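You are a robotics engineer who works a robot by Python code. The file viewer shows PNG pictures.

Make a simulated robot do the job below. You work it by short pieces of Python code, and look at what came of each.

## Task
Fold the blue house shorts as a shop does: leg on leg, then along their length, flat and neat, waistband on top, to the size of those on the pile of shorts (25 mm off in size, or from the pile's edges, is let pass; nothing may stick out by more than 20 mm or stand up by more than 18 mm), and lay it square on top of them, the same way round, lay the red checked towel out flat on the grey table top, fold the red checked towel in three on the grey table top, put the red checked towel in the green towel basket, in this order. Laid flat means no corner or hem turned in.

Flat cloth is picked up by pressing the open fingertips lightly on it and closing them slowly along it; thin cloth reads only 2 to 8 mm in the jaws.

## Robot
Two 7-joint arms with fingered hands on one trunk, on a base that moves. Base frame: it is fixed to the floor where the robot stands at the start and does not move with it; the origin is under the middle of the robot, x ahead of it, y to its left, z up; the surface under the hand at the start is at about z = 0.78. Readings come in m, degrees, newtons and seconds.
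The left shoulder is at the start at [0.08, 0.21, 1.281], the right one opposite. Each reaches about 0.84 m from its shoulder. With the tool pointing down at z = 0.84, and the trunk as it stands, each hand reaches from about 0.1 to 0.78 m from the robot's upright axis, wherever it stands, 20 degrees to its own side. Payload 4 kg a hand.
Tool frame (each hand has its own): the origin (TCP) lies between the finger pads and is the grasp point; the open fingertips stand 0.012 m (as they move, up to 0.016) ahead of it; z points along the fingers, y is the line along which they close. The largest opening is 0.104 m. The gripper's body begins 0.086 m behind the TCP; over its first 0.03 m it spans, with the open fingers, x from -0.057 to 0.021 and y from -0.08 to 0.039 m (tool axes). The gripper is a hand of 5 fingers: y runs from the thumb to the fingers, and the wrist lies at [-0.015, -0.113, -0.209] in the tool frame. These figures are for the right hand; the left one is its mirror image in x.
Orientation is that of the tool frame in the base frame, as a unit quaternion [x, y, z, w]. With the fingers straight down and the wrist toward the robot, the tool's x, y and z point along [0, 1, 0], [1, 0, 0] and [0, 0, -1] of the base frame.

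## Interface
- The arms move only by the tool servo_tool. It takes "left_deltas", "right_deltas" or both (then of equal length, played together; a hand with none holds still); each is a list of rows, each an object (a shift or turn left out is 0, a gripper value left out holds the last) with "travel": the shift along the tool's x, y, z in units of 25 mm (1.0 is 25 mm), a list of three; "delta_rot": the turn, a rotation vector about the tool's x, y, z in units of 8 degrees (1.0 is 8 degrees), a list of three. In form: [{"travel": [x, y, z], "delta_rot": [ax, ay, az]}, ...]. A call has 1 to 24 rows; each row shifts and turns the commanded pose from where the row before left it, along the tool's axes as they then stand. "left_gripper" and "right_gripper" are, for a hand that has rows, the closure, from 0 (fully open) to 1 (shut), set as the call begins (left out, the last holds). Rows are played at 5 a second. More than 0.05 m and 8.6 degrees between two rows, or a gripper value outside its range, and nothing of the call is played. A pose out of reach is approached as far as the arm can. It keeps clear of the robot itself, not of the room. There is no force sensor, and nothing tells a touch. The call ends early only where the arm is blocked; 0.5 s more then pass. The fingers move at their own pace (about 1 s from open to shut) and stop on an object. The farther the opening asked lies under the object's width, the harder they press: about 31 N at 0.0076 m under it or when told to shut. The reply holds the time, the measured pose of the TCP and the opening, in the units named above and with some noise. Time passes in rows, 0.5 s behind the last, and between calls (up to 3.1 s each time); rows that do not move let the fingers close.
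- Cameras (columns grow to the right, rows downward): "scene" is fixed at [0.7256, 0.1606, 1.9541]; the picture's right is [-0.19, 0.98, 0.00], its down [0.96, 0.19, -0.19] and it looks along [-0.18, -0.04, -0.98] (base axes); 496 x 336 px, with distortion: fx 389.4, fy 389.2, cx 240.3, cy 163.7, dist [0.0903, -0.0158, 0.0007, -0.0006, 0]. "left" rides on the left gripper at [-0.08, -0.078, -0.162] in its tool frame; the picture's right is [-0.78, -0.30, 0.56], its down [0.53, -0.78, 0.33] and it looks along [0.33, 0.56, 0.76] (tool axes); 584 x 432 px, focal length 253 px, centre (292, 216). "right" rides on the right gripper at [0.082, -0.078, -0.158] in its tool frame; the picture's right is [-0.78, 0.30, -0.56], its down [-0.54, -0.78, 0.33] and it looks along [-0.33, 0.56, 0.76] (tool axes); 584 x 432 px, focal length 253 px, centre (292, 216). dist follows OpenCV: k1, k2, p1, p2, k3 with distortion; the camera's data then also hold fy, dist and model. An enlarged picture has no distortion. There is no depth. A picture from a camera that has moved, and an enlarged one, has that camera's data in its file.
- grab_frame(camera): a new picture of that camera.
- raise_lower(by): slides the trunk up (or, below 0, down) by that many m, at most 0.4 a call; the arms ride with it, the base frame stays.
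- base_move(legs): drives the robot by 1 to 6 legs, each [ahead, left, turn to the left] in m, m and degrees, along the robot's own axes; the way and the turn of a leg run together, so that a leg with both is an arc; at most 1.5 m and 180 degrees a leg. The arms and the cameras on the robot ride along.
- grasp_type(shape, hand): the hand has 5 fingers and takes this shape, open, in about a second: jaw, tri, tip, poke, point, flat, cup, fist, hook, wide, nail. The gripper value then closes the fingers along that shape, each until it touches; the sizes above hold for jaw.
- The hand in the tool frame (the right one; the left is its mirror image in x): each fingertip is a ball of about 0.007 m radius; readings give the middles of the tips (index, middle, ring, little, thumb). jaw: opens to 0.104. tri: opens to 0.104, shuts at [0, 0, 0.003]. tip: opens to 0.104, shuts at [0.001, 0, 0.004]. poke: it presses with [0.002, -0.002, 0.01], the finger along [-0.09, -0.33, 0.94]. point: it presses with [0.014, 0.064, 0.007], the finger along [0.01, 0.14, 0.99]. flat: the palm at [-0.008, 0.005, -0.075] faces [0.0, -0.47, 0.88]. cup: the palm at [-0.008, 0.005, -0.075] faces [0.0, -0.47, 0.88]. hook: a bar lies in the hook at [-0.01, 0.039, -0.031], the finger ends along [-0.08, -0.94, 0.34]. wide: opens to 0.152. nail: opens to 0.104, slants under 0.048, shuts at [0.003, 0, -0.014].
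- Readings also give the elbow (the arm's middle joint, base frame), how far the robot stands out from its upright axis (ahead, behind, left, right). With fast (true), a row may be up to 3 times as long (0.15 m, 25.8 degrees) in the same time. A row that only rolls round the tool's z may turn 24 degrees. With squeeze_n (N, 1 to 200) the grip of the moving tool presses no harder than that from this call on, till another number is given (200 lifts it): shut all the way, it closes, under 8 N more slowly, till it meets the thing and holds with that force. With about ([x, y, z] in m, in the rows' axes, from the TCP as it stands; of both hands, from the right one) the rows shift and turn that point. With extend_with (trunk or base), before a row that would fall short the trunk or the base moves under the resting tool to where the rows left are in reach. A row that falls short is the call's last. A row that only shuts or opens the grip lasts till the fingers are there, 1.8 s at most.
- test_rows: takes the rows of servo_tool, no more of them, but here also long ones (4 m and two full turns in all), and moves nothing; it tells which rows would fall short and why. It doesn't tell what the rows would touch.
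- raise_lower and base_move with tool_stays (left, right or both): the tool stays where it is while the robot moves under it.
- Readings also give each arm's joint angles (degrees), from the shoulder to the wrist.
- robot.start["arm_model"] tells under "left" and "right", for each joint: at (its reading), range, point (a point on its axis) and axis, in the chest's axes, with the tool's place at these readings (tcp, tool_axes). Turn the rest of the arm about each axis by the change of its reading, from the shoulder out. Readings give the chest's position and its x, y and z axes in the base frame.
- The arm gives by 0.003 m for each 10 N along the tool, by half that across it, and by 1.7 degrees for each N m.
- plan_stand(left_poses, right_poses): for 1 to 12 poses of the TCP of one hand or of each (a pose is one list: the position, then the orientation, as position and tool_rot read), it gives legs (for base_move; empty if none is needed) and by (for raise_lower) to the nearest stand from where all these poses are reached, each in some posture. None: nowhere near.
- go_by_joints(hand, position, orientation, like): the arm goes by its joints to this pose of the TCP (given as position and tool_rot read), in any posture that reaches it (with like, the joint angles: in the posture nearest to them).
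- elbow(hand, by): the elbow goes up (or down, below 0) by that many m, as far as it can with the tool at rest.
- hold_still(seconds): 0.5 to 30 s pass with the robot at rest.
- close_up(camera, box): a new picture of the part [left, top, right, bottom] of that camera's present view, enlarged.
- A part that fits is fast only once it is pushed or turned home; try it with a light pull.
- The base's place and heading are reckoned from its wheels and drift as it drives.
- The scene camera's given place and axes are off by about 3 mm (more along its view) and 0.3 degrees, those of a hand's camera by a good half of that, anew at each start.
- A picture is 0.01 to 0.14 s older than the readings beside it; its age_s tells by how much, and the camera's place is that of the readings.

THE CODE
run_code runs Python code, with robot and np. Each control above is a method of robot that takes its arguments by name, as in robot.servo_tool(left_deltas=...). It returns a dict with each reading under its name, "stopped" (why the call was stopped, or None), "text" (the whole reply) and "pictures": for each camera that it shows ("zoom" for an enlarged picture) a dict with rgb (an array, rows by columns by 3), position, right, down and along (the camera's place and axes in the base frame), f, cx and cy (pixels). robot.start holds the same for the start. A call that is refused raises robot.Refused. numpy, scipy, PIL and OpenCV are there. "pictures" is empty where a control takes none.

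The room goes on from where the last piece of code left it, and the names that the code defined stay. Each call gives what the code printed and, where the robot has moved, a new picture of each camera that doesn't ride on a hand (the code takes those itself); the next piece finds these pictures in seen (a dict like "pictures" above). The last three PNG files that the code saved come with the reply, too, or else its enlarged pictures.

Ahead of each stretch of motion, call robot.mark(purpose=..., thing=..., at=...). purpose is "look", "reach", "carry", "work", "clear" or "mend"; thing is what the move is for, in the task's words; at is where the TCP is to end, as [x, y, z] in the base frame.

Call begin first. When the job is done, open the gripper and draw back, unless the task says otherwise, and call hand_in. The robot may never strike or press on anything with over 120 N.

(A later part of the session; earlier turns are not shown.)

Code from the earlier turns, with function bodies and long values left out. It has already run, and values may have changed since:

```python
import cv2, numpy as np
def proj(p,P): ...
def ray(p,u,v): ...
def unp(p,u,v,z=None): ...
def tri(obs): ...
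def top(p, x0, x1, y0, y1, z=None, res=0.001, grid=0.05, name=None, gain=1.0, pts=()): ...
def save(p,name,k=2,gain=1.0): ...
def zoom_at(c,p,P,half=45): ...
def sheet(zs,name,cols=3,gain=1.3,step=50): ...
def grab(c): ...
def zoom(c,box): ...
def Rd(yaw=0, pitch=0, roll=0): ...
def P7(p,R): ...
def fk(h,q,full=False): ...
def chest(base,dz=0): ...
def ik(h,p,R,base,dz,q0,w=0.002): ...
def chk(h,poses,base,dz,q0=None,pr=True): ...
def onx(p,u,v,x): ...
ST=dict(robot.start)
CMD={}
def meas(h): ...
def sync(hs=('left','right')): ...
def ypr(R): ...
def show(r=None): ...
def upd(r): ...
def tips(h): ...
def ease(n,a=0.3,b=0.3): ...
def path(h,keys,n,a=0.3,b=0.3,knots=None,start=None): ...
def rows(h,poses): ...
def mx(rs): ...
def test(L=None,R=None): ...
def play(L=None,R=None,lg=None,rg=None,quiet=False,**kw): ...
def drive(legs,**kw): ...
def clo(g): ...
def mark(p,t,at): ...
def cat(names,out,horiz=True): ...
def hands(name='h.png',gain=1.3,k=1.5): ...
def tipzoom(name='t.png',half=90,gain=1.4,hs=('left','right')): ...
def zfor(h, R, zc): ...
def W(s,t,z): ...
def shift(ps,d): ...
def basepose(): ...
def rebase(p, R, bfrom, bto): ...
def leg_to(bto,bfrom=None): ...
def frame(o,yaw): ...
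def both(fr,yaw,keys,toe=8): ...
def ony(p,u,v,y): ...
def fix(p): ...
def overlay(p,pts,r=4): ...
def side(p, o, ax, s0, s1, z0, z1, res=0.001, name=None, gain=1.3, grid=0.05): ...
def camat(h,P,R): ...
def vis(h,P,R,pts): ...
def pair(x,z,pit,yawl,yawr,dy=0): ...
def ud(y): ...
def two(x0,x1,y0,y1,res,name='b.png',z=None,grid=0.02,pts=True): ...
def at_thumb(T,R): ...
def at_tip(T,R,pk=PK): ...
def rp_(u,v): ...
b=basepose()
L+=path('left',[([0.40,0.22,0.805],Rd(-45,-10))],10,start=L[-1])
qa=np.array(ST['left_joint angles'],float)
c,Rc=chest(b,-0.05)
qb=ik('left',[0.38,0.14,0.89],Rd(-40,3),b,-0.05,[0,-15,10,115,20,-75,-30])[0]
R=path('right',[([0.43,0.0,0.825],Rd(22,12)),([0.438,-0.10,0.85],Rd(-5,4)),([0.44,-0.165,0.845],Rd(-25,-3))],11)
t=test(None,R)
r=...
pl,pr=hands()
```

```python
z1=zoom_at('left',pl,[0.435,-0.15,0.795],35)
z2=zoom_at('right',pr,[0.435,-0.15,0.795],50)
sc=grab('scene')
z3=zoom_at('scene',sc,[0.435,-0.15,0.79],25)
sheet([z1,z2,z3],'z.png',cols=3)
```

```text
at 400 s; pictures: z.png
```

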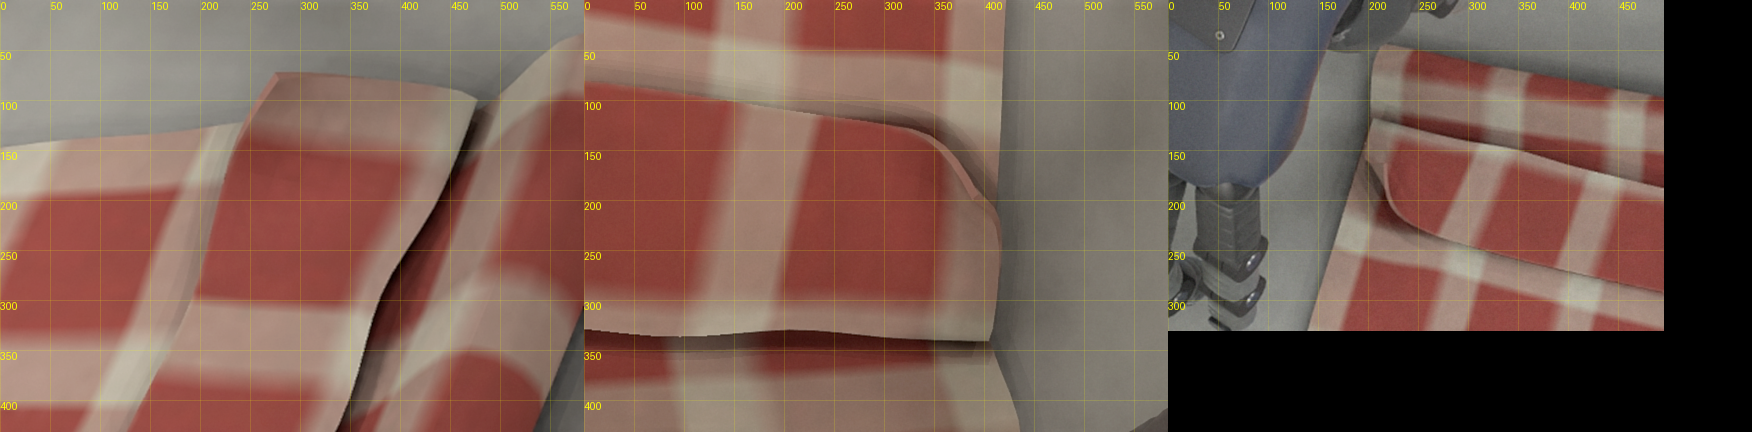

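```python
for nm,a in [('corner',[(z1,277,73),(z2,392,193),(z3,218,165)]),('crease end',[(z1,477,99),(z2,405,340),(z3,205,119)]),('hem stripe1',[(z1,195,297),(z2,235,115),(z3,280,243)]),('crease stripe1',[(z1,375,315),(z2,185,331),(z3,312,140)])]:
    X,e=tri(a);print(nm,np.round(X,4),np.round(e,4))
    X,e=tri(a[:2]);print('   ',np.round(X,4),np.round(e,4))
print(np.round(ST['right_fingertips'],4));print(np.round(ST['left_fingertips'],4))
```

```text
corner [ 0.4385 -0.1592  0.809 ] [0.0024 0.0008 0.0027]
    [ 0.4367 -0.1583  0.8118] [0.0009 0.0009]
crease end [ 0.4189 -0.1722  0.7874] [0.0021 0.0012 0.0026]
    [ 0.4172 -0.1708  0.7907] [0.0007 0.0007]
hem stripe1 [ 0.453  -0.1427  0.785 ] [0.0036 0.0014 0.0049]
    [ 0.4506 -0.1429  0.7886] [0.001 0.001]
crease stripe1 [ 0.4204 -0.1363  0.7886] [0.0016 0.0008 0.0018]
    [ 0.4192 -0.1356  0.791 ] [0.0007 0.0007]
[[ 0.0066  0.0587  0.0033]
 [-0.0118  0.0588  0.0035]
 [-0.0266  0.0589  0.    ]
 [-0.0425  0.0566 -0.0195]
 [ 0.0005 -0.0595  0.0008]]
[[-0.006   0.0235  0.004 ]
 [ 0.011   0.0246  0.0038]
 [ 0.0276  0.0248  0.0004]
 [ 0.0424  0.0277 -0.012 ]
 [ 0.0001 -0.0261  0.0032]]
at 400 s; pictures: none, as the robot has not moved
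```

```python
u=ud(-42);print(u)
P0=np.array([0.4448,-0.1587,0.798]);Rg=Rd(-42,-3)
mark('mend','red checked towel',P0)
R=path('right',[(P0+[0,0,0.022],Rd(-39,-3)),(P0,Rg)],8,a=0.3,b=0.45)
t=test(None,R);assert 'every row is in reach' in t
play(None,R,rg=clo(0.04),squeeze_n=7)
print(np.round(tips('right'),4))
P1=P0-0.016*np.array([u[0],u[1],0])
R=path('right',[(P1,Rg)],4)+[(P1,Rg)]*3
play(None,R,rg=1.0,squeeze_n=7)
T=tips('right');print(np.round(T,4),np.round(np.linalg.norm(T[:3]-T[4],axis=1),4))
pl,pr=hands()
z1=zoom_at('left',pl,[0.435,-0.15,0.795],45)
z2=zoom_at('right',pr,[0.435,-0.14,0.795],70)
sheet([z1,z2],'z.png',cols=2)
```

```text
[ 0.7431 -0.6691  0.    ]
R max (np.float64(0.011), np.float64(3.6))
every row is in reach
right fingertips at the last pose, as now bent (base frame): [[0.493, -0.193, 0.792], [0.481, -0.206, 0.791], [0.471, -0.218, 0.795], [0.459, -0.229, 0.814], [0.401, -0.119, 0.8]]
l [0.3853 0.0998 0.8799] [-39.9  -3.    0.1] open 0.0348 dcmd [ 0.1 -0.1 -0.1] q [-10 -24  19 135  31 -86 -40]
r [ 0.4445 -0.1588  0.7983] [-41.7  -3.   -0.4] open 0.0385 dcmd [-0.3 -0.1  0.3] q [ -9  -4 -34 105 -36 -96  78]
t 401.6 base [0.0981, -0.0652, -1.0] chest z 1.2298
[[ 0.4692 -0.172   0.7931]
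 [ 0.4566 -0.1846  0.7929]
 [ 0.4472 -0.1978  0.7968]
 [ 0.4388 -0.21    0.8083]
 [ 0.4234 -0.1404  0.7967]]
l [0.3852 0.0998 0.8799] [-39.9  -3.    0.1] open 0.0348 dcmd [ 0.  -0.1 -0.1] q [-10 -24  19 135  31 -86 -40]
r [ 0.4329 -0.1481  0.7987] [-41.6  -3.   -0.4] open 0.0 dcmd [-0.  -0.1  0.7] q [-10  -4 -36 105 -37 -98  80]
t 403.5 base [0.0981, -0.0652, -1.0] chest z 1.2298
[[ 0.4413 -0.1471  0.7931]
 [ 0.4271 -0.1584  0.794 ]
 [ 0.4151 -0.1706  0.7989]
 [ 0.4064 -0.1822  0.8117]
 [ 0.4258 -0.1422  0.795 ]] [0.0163 0.0162 0.0305]
at 404 s; pictures: scene, h.png, z.png
```

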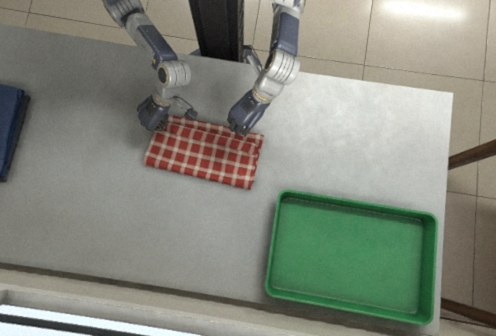

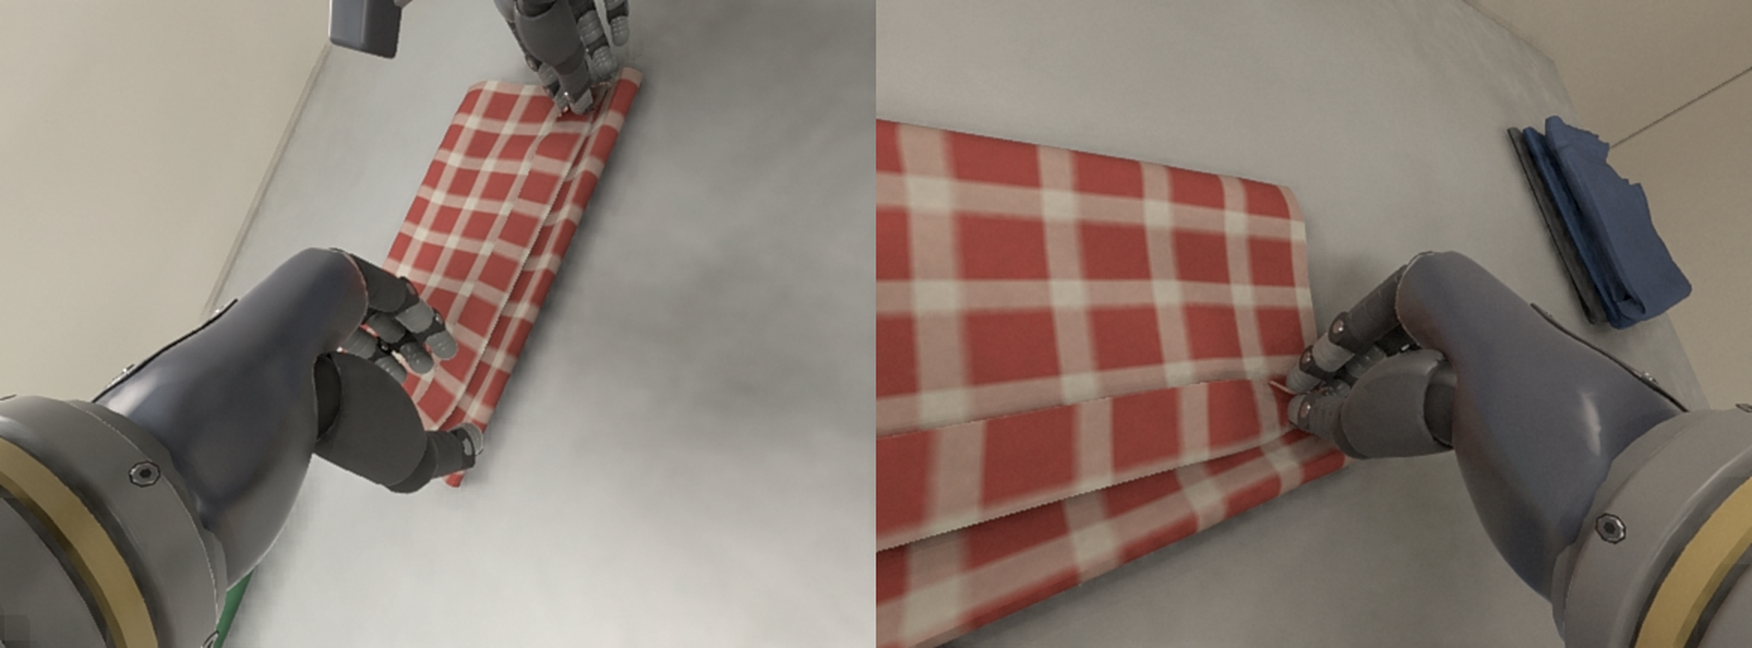

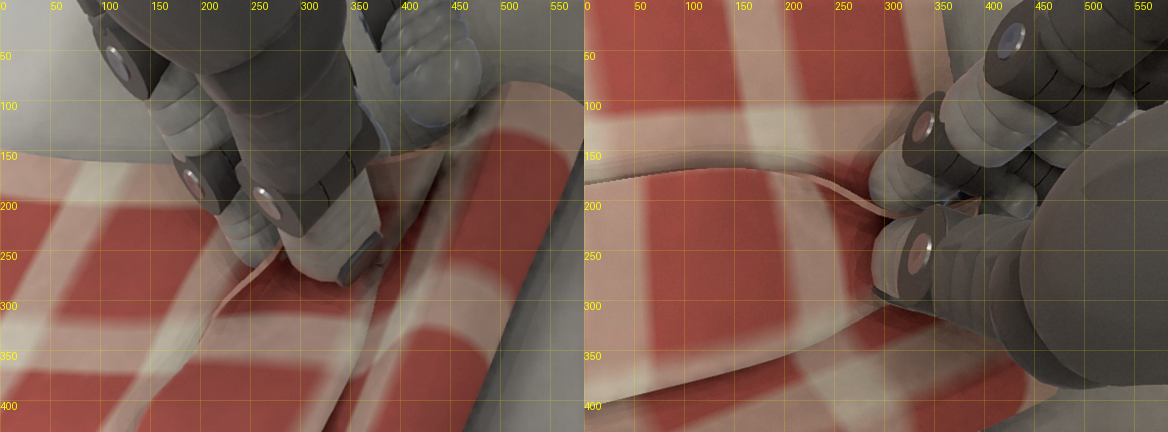

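```python
mark('work','red checked towel',[0.412,-0.158,0.84])
R=path('right',[([0.427,-0.152,0.818],Rd(-22,6,7)),([0.412,-0.158,0.84],Rd(15,22,18))],13)
L=path('left',[([0.385,0.06,0.86],Rd(-44,-8))],13)
t=test(L,R);assert 'every row is in reach' in t
print(np.linalg.norm(camat('left',*L[-1])-camat('right',*R[-1])) if not isinstance(camat('left',*L[-1]),dict) else np.linalg.norm(camat('left',*L[-1])['position']-camat('right',*R[-1])['position']))
play(L,R,lg=clo(0.09),squeeze_n=10)
T=tips('right');print(np.round(T,4),np.round(np.linalg.norm(T[:3]-T[4],axis=1),4))
pl,pr=hands()
zc=zoom('scene',[115,85,285,215]);top(zc,0.33,0.63,-0.24,0.22,res=0.0006,name='c.png',gain=1.2,grid=0.02)
```

```text
L max (np.float64(0.005), np.float64(0.7))
R max (np.float64(0.006), np.float64(7.3))
every row is in reach
left fingertips at the last pose, as now bent (base frame): [[0.397, 0.04, 0.853], [0.41, 0.051, 0.853], [0.421, 0.062, 0.856], [0.435, 0.071, 0.868], [0.366, 0.078, 0.861]]
right fingertips at the last pose, as now bent (base frame): [[0.414, -0.15, 0.839], [0.42, -0.165, 0.834], [0.421, -0.183, 0.832], [0.425, -0.201, 0.84], [0.406, -0.159, 0.833]]
0.216560194553243
l [0.3847 0.0599 0.8599] [-44.   -8.1  -0.4] open 0.0915 dcmd [-0.3 -0.1 -0.1] q [-16 -19  10 131  20 -88 -32]
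r [ 0.4123 -0.1571  0.8406] [15.1 22.2 18. ] open 0.0 dcmd [0.3 0.9 0.6] q [-52 -47  17 120  -4 -14  37]
t 407.4 base [0.0981, -0.0652, -1.0] chest z 1.2297
[[ 0.4131 -0.1497  0.8388]
 [ 0.4185 -0.164   0.8343]
 [ 0.4216 -0.1827  0.8325]
 [ 0.4246 -0.1999  0.8399]
 [ 0.4056 -0.1585  0.8339]] [0.0126 0.0141 0.0291]
at 408 s; pictures: scene, h.png, c.png
```

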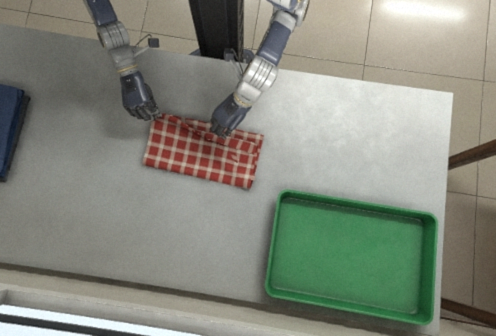

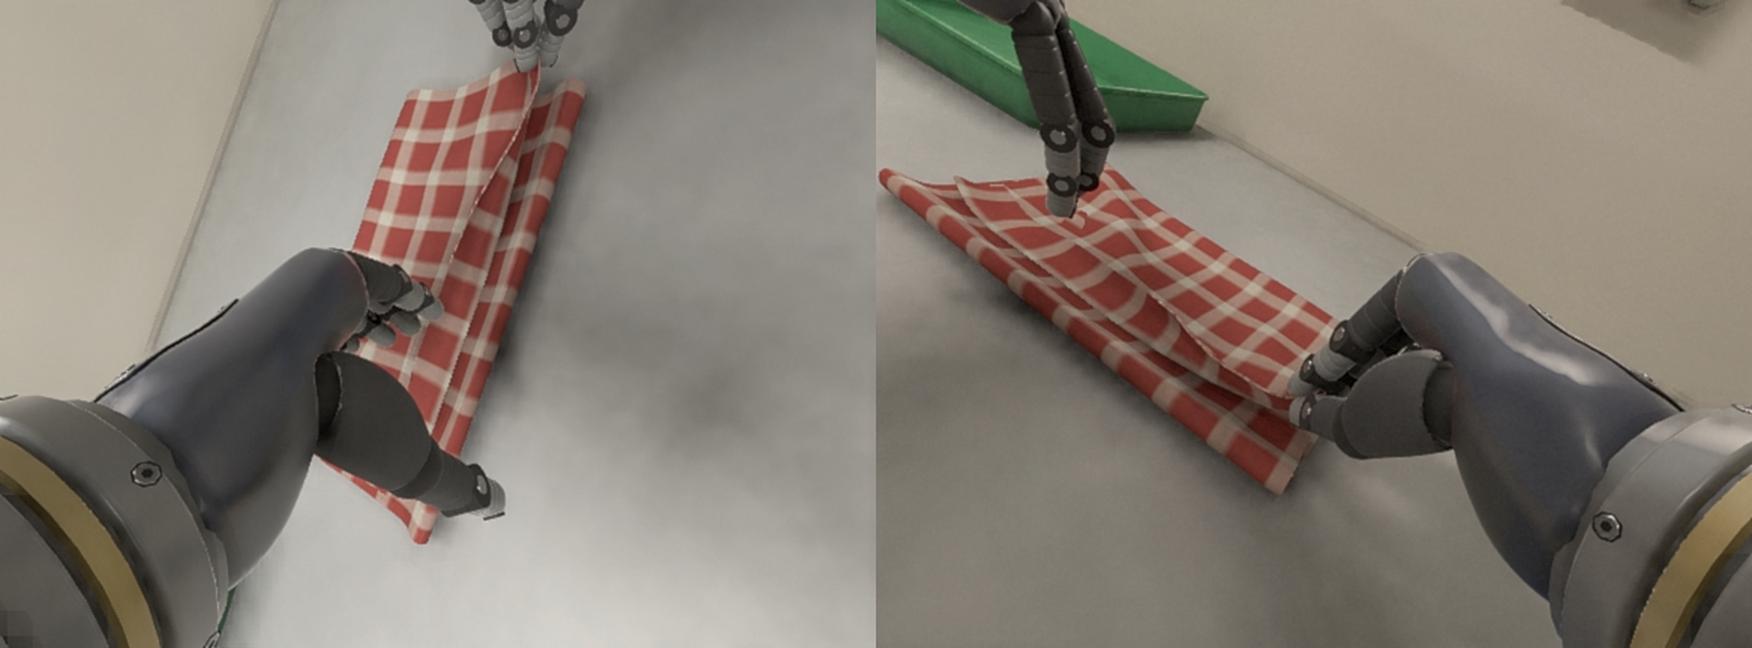

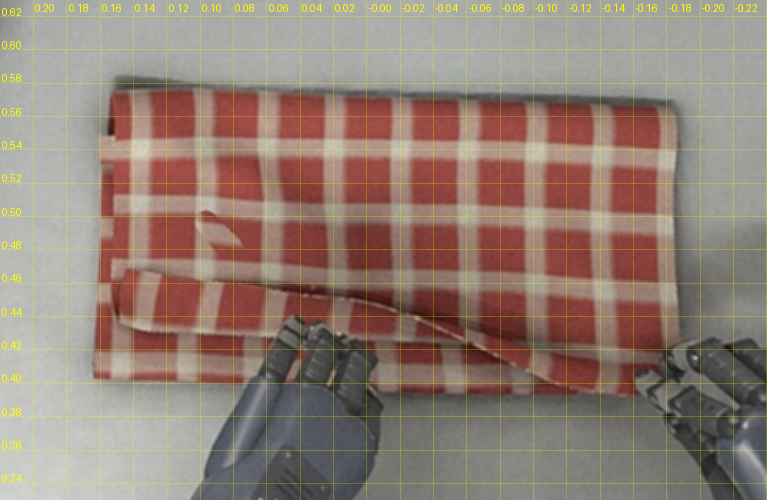

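```python
z1=zoom_at('left',pl,[0.43,-0.06,0.81],85)
z2=zoom_at('right',pr,[0.43,-0.03,0.81],110)
sc=grab('scene')
z3=zoom_at('scene',sc,[0.435,-0.05,0.80],45)
sheet([z1,z2,z3],'z.png',cols=3)
```

```text
at 408 s; pictures: z.png
```

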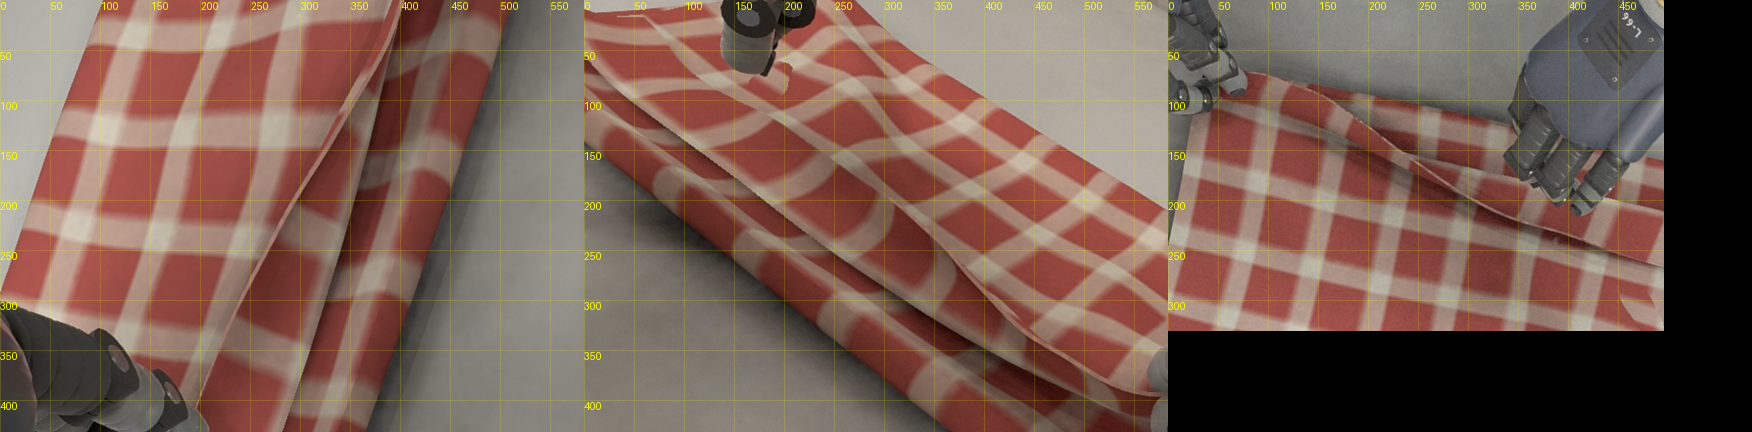

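```python
for nm,a in [('hem -.096',[(z1,342,113),(z2,445,335),(z3,190,118)]),('hem -.056',[(z1,290,205),(z2,355,250),(z3,232,157)]),('hem -.017',[(z1,215,335),(z2,295,195),(z3,290,195)]),('crease -.096',[(z1,365,150),(z2,420,355)]),('crease -.056',[(z1,340,245),(z2,325,303)]),('crease -.017',[(z1,300,370),(z2,250,255)])]:
    X,e=tri(a);print(nm,np.round(X,4),np.round(e,4))
    X,e=tri(a[:2]);print('   ',np.round(X,4),np.round(e,4))
print(np.round(ST['left_fingertips'],4))
```

```text
hem -.096 [ 0.4214 -0.0944  0.8106] [0.0023 0.0082 0.0089]
    [ 0.4289 -0.0998  0.8036] [0.0006 0.0006]
hem -.056 [ 0.4319 -0.0596  0.8122] [0.004  0.0029 0.0034]
    [ 0.4264 -0.0605  0.8178] [0.0008 0.0008]
hem -.017 [ 0.4465 -0.0205  0.8056] [0.0008 0.0041 0.0035]
    [ 0.443  -0.0197  0.8085] [0.0018 0.0018]
crease -.096 [ 0.4247 -0.0947  0.7914] [0.0015 0.0015]
    [ 0.4247 -0.0947  0.7914] [0.0015 0.0015]
crease -.056 [ 0.4184 -0.0588  0.7958] [0.0005 0.0005]
    [ 0.4184 -0.0588  0.7958] [0.0005 0.0005]
crease -.017 [ 0.4237 -0.0193  0.7871] [0.0003 0.0003]
    [ 0.4237 -0.0193  0.7871] [0.0003 0.0003]
[[-0.0061  0.0515  0.0046]
 [ 0.0112  0.0518  0.0035]
 [ 0.0275  0.0518  0.0017]
 [ 0.0435  0.0502 -0.0158]
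 [-0.0004 -0.0529  0.003 ]]
at 408 s; pictures: none, as the robot has not moved
```

```python
RG=np.array([0.0275,0.0518,0.0012])
for rl in (7,-7):
    Rb=Rd(-30,-8,rl);print(rl,np.round(Rb.apply(np.array(ST['left_fingertips'])-RG),4).tolist())
```

```text
7 [[-0.0176, -0.0279, -0.0074], [-0.0085, -0.0135, -0.0042], [-0.0, 0.0001, -0.0005], [0.0078, 0.0114, 0.0189], [-0.1042, 0.0284, 0.0094]]
-7 [[-0.0171, -0.0291, 0.0008], [-0.0083, -0.0142, -0.0003], [-0.0001, -0.0, -0.0005], [0.0094, 0.0153, 0.015], [-0.1036, 0.0276, 0.0162]]
at 408 s; pictures: none, as the robot has not moved
```

```python
Rb=Rd(-30,-8,-7)
def xc(y): return 0.423+0.07*(y+0.02)
def rg_(T,R=Rb): return (np.array(T,float)-R.apply(RG),R)
L=path('left',[rg_([0.458,-0.035,0.835],Rd(-33,-8,-5)),rg_([0.455,-0.046,0.803]),rg_([0.442,-0.040,0.7935]),rg_([xc(-0.025)+0.008,-0.025,0.7925]),rg_([xc(0.01)+0.007,0.01,0.7922])],16,knots=[0,0.38,0.55,0.68,0.80,1.0])
R=path('right',[([0.412,-0.158,0.834],Rd(24,22,16)),([0.404,-0.158,0.816],Rd(30,26,10))],16,knots=[0,0.5,1])
def cpos(h,p): 
    c=camat(h,*p); return c['position'] if isinstance(c,dict) else c
print([round(float(np.linalg.norm(cpos('left',a)-cpos('right',b_))),3) for a,b_ in zip(L,R)])
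t=test(L,R)
```

```text
[0.213, 0.205, 0.193, 0.177, 0.162, 0.149, 0.141, 0.131, 0.129, 0.131, 0.14, 0.154, 0.167, 0.176, 0.183, 0.186]
L max (np.float64(0.021), np.float64(3.0))
R max (np.float64(0.004), np.float64(1.5))
every row is in reach
left fingertips at the last pose, as now bent (base frame): [[0.415, -0.019, 0.794], [0.423, -0.005, 0.792], [0.432, 0.009, 0.792], [0.441, 0.024, 0.807], [0.328, 0.038, 0.809]]
right fingertips at the last pose, as now bent (base frame): [[0.403, -0.151, 0.814], [0.413, -0.164, 0.812], [0.419, -0.181, 0.811], [0.425, -0.197, 0.821], [0.399, -0.161, 0.808]]
at 408 s; pictures: scene
```

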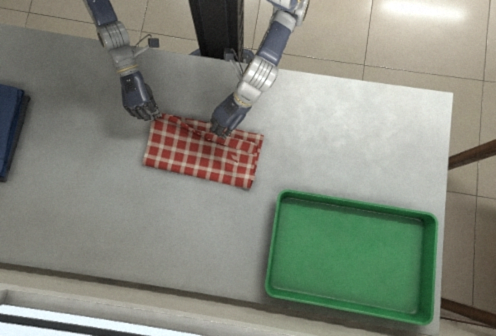

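```python
mark('work','red checked towel',L[-1][0])
play(L,R,squeeze_n=11)
T=tips('right');print(np.round(np.linalg.norm(T[:3]-T[4],axis=1),4));print(np.round(tips('left'),4))
pl,pr=hands()
zc=zoom('scene',[115,85,285,215]);top(zc,0.33,0.63,-0.24,0.22,res=0.0006,name='c.png',gain=1.2,grid=0.02)
z1=zoom_at('left',pl,[0.43,0.0,0.80],110)
z2=zoom_at('right',pr,[0.43,0.0,0.80],90)
sheet([z1,z2],'z.png',cols=2)
```

```text
l [0.3745 0.0117 0.8043] [-30.4  -8.2  -7.2] open 0.0915 dcmd [-0.1 -0.1  0.4] q [-21 -25   1 122  11 -70  -7]
r [ 0.4036 -0.1578  0.8161] [30.4 25.9  9.9] open 0.0 dcmd [-0.4  0.2  0.1] q [-62 -50  21 114  -4  -3  32]
t 411.3 base [0.0981, -0.0652, -1.0] chest z 1.2298
[0.0126 0.0141 0.0291]
[[ 0.4146 -0.0195  0.7932]
 [ 0.4235 -0.0047  0.7921]
 [ 0.4326  0.0086  0.7921]
 [ 0.4415  0.0248  0.8072]
 [ 0.3286  0.0377  0.809 ]]
at 411 s; pictures: scene, h.png, c.png, z.png
```

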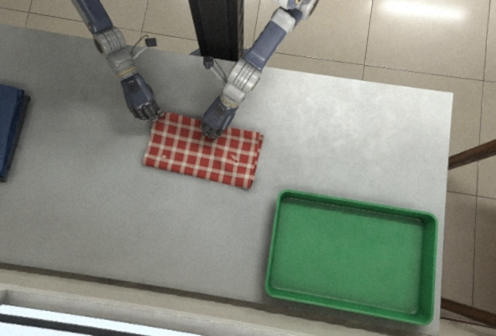

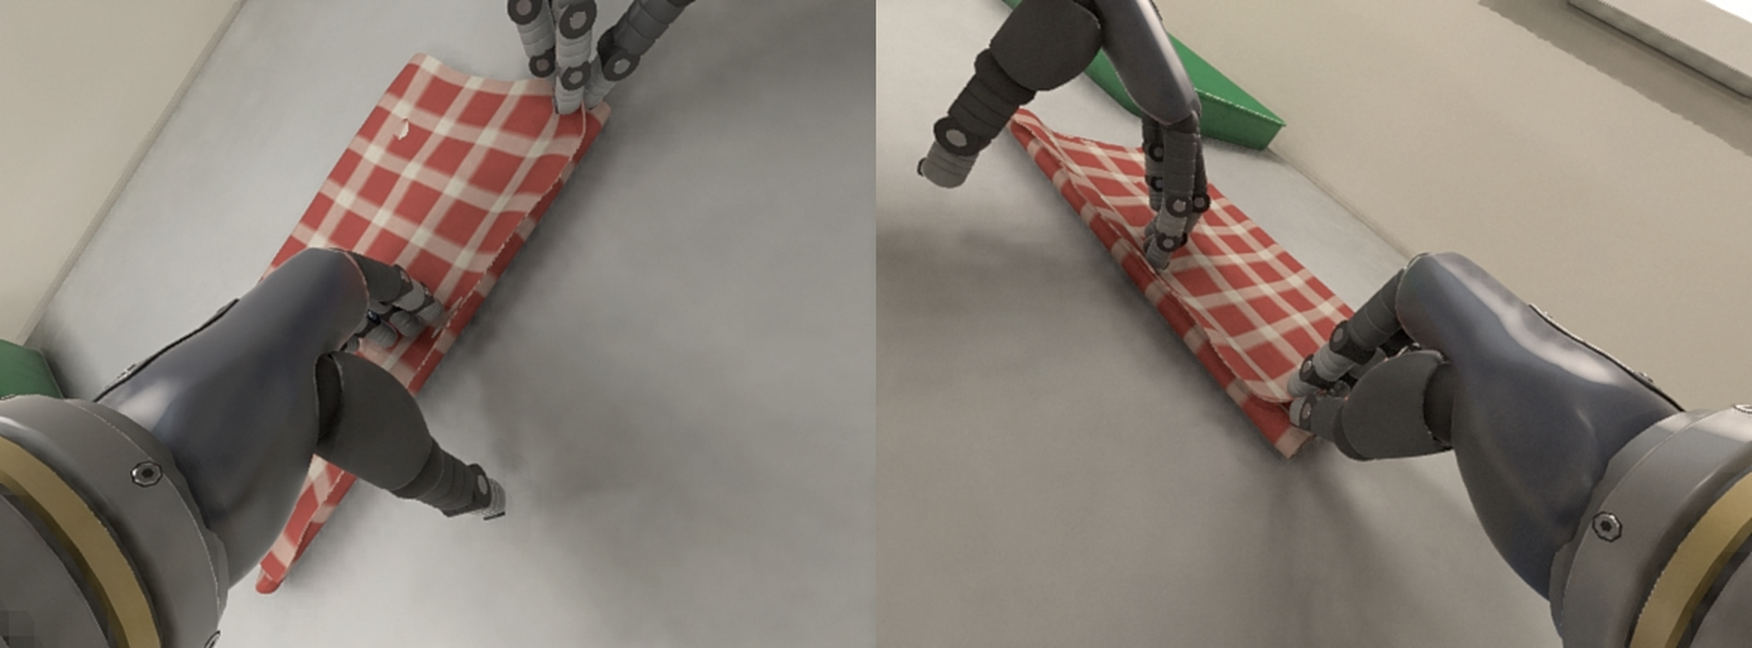

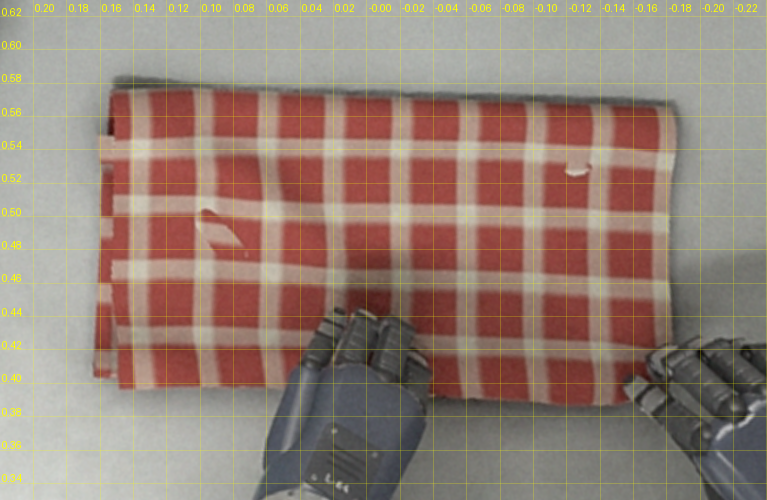

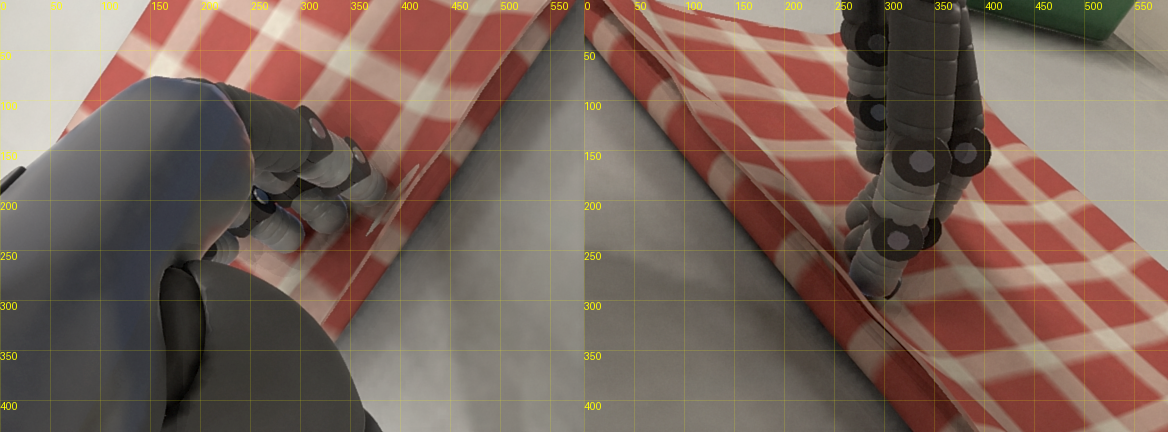

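```python
z1=zoom_at('left',pl,[0.415,0.14,0.795],60)
z2=zoom_at('right',pr,[0.415,0.14,0.795],35)
z3=zoom_at('left',pl,[0.41,-0.15,0.80],50)
z4=zoom_at('right',pr,[0.40,-0.15,0.80],70)
sheet([z1,z2,z3,z4],'z.png',cols=2)
```

```text
at 411 s; pictures: z.png
```

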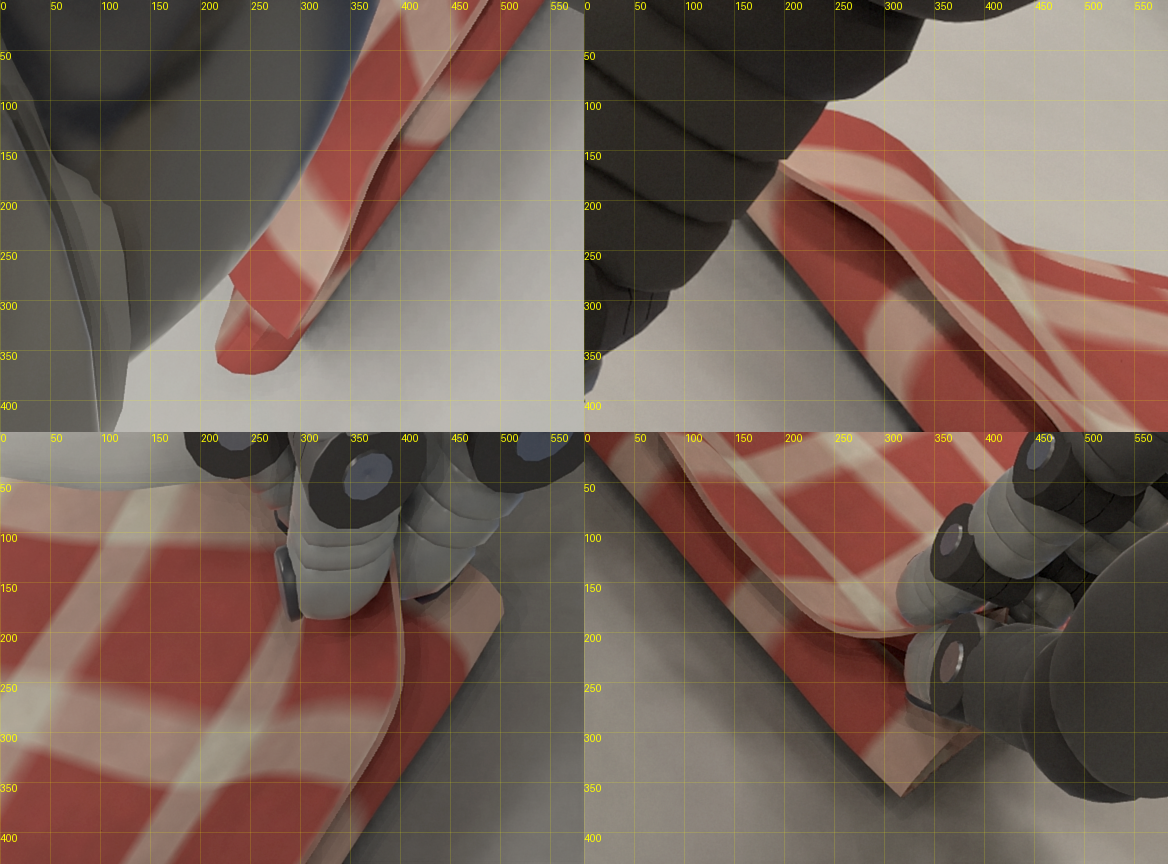

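```python
MD=np.array([-0.0115,0.0275,0.004])  # right middle tip at g=0.04
def md(T,R,m=MD): return (np.array(T,float)-R.apply(m),R)
k1=md([0.411,-0.164,0.808],Rd(30,12,4))
k2=md([0.406,-0.165,0.796],Rd(30,3,0))
k3=md([0.395,-0.170,0.7935],Rd(30,2,0))
mark('work','red checked towel',k3[0])
R=path('right',[k1,k2,k3],10,knots=[0,0.45,0.75,1]);R+=[R[-1]]
t=test(None,R);assert 'every row is in reach' in t
play(None,R,rg=clo(0.04))
print(np.round(tips('right'),4))
pl,pr=hands()
z3=zoom_at('left',pl,[0.41,-0.15,0.80],50)
z4=zoom_at('right',pr,[0.40,-0.15,0.80],70)
sheet([z3,z4],'z.png',cols=2)
```

```text
R max (np.float64(0.008), np.float64(4.8))
every row is in reach
right fingertips at the last pose, as now bent (base frame): [[0.364, -0.168, 0.793], [0.373, -0.182, 0.793], [0.379, -0.199, 0.797], [0.387, -0.211, 0.81], [0.358, -0.179, 0.792]]
l [0.3743 0.0116 0.8042] [-30.3  -8.2  -7.2] open 0.0915 dcmd [-0.3 -0.2  0.3] q [-21 -25   1 122  11 -70  -7]
r [ 0.3657 -0.1732  0.7962] [30.3  2.3 -0. ] open 0.0398 dcmd [ 0.4  0.7 -0.3] q [-68 -45  20 123  -4 -45  30]
t 413.6 base [0.0981, -0.0652, -1.0] chest z 1.2304
[[ 0.3863 -0.1542  0.7927]
 [ 0.3946 -0.1694  0.7934]
 [ 0.4031 -0.1838  0.7974]
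 [ 0.4126 -0.1952  0.8083]
 [ 0.3413 -0.1872  0.7925]]
at 414 s; pictures: scene, h.png, z.png
```

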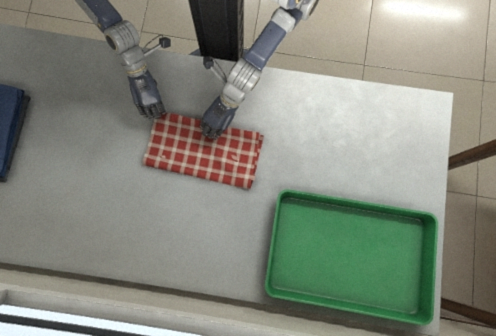

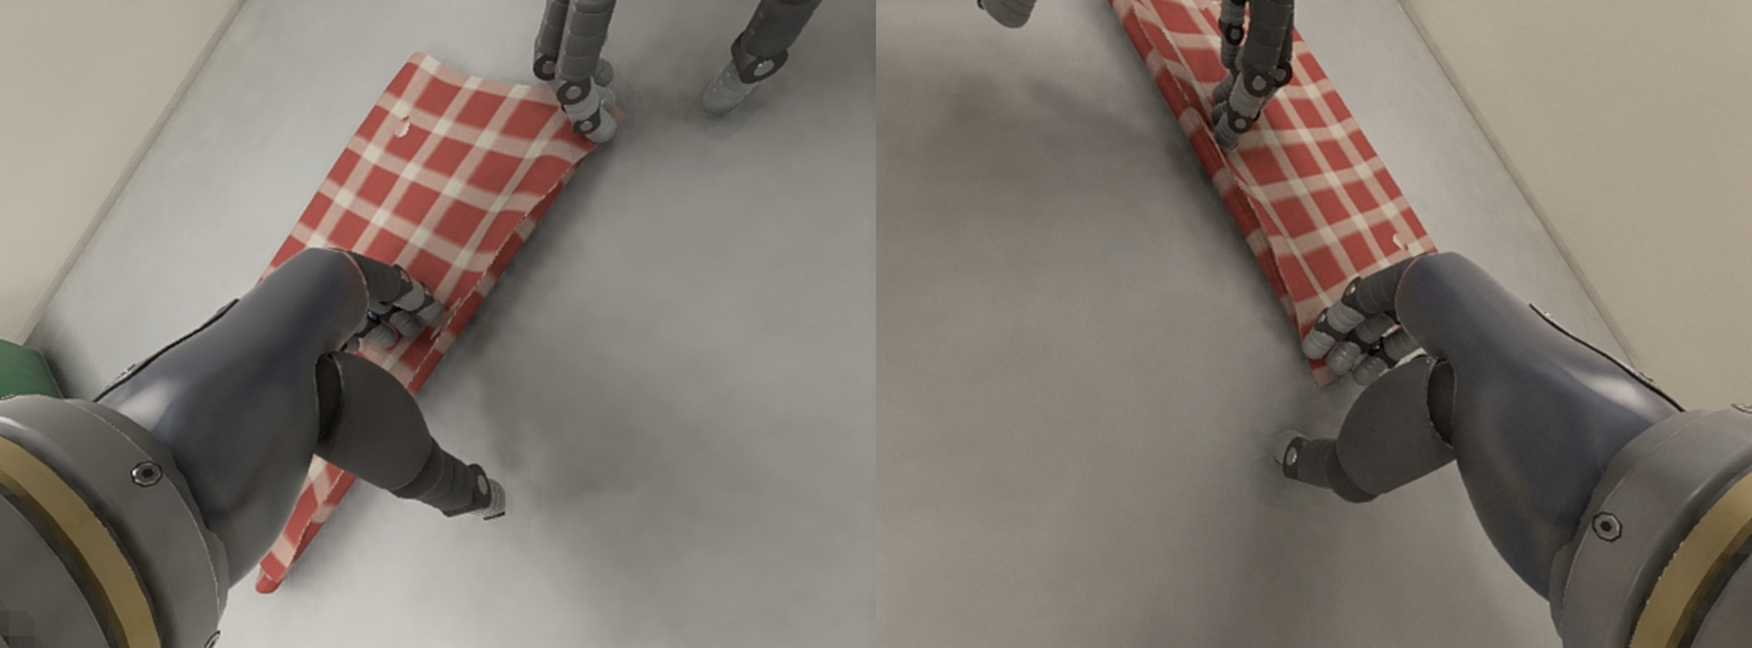

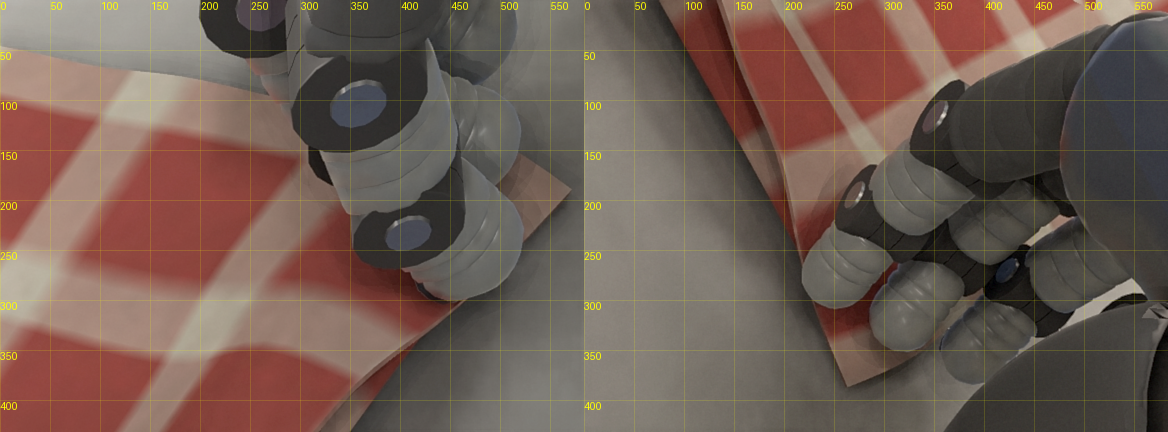

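```python
Rc_=Rd(-2.5,0.5)
PL=np.array([0.405,0.113,0.875]);PR=np.array([0.395,-0.127,0.875])
mark('clear','red checked towel',PR)
L=path('left',[(CMD['left'][0]+[0,0.003,0.03],Rd(-29,-7,-6)),(PL,Rc_)],10)
R=path('right',[(CMD['right'][0]+[0,0,0.03],Rd(27,2,0)),(PR,Rc_)],10)
print([round(float(np.linalg.norm(cpos('left',a)-cpos('right',b_))),3) for a,b_ in zip(L,R)])
t=test(L,R);assert 'every row is in reach' in t
play(L,R,lg=clo(0.05),rg=clo(0.05))
pl,pr=hands()
zc=zoom('scene',[115,85,285,215]);top(zc,0.33,0.63,-0.24,0.22,res=0.0006,name='c.png',gain=1.2,grid=0.02)
print(ST['stands out'])
```

```text
[0.143, 0.14, 0.132, 0.117, 0.104, 0.094, 0.087, 0.083, 0.082, 0.081]
L max (np.float64(0.023), np.float64(4.8))
R max (np.float64(0.015), np.float64(5.0))
every row is in reach
left fingertips at the last pose, as now bent (base frame): [[0.456, 0.105, 0.871], [0.457, 0.122, 0.871], [0.459, 0.138, 0.874], [0.457, 0.154, 0.891], [0.352, 0.115, 0.872]]
right fingertips at the last pose, as now bent (base frame): [[0.422, -0.122, 0.871], [0.421, -0.139, 0.871], [0.421, -0.155, 0.875], [0.423, -0.17, 0.887], [0.367, -0.126, 0.871]]
l [0.4045 0.1132 0.8753] [-2.4  0.3 -0.2] open 0.0505 dcmd [-0.5  0.2  0.3] q [-12 -32   5 137  -2 -68   7]
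r [ 0.3953 -0.1265  0.875 ] [-2.4  0.7 -0.1] open 0.0503 dcmd [0.3 0.5 0. ] q [-60 -14   5 128 -30 -91  50]
t 416.6 base [0.0981, -0.0652, -1.0] chest z 1.2301
[0.37, 0.27, 0.3, 0.36]
at 417 s; pictures: scene, h.png, c.png
```

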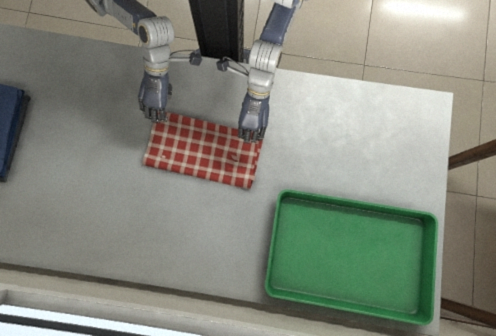

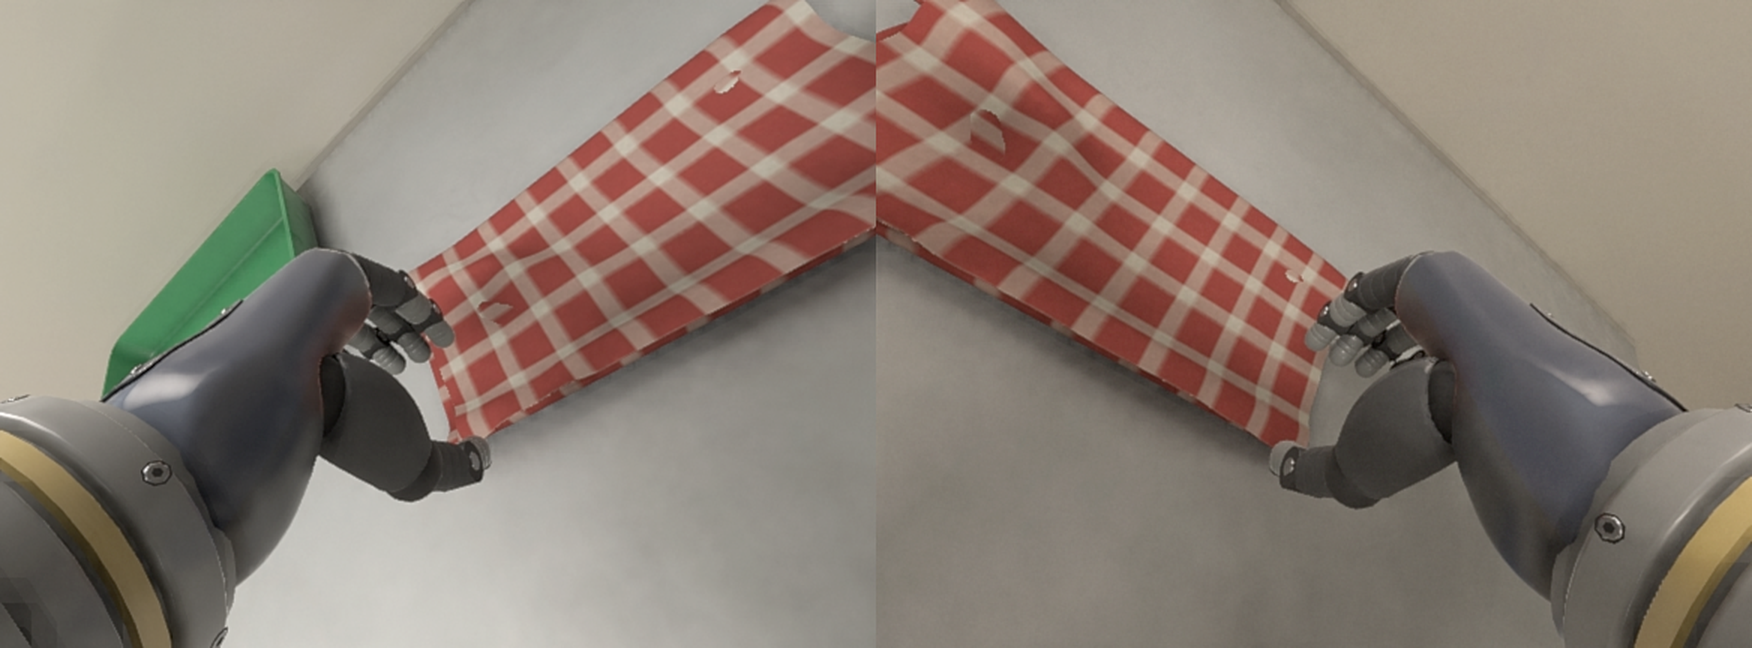

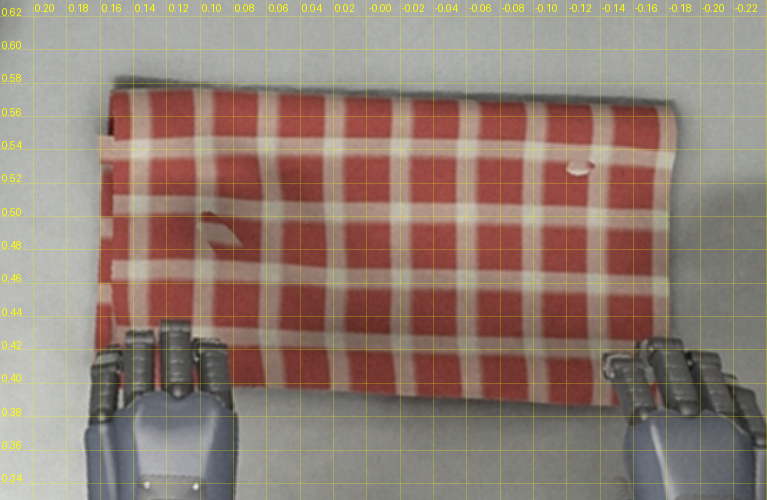

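```python
z1=zoom_at('left',pl,[0.51,0.08,0.79],60)
z2=zoom_at('right',pr,[0.51,0.08,0.79],70)
z3=zoom_at('left',pl,[0.41,0.12,0.79],60)
z4=zoom_at('right',pr,[0.40,-0.13,0.79],60)
z5=zoom_at('right',pr,[0.41,0.12,0.79],60)
z6=zoom_at('left',pl,[0.40,-0.13,0.79],60)
sheet([z1,z3,z6,z2,z5,z4],'z.png',cols=3)
zb=zoom('scene',[250,170,470,335])
top(zb,0.50,0.92,0.18,0.78,z=0.86,res=0.0008,name='b.png',gain=1.2,grid=0.02)
zl=zoom('left',[50,90,230,280]);save(zl,'k.png',k=1.2,gain=1.3)
```

```text
at 417 s; pictures: z.png, b.png, k.png
```

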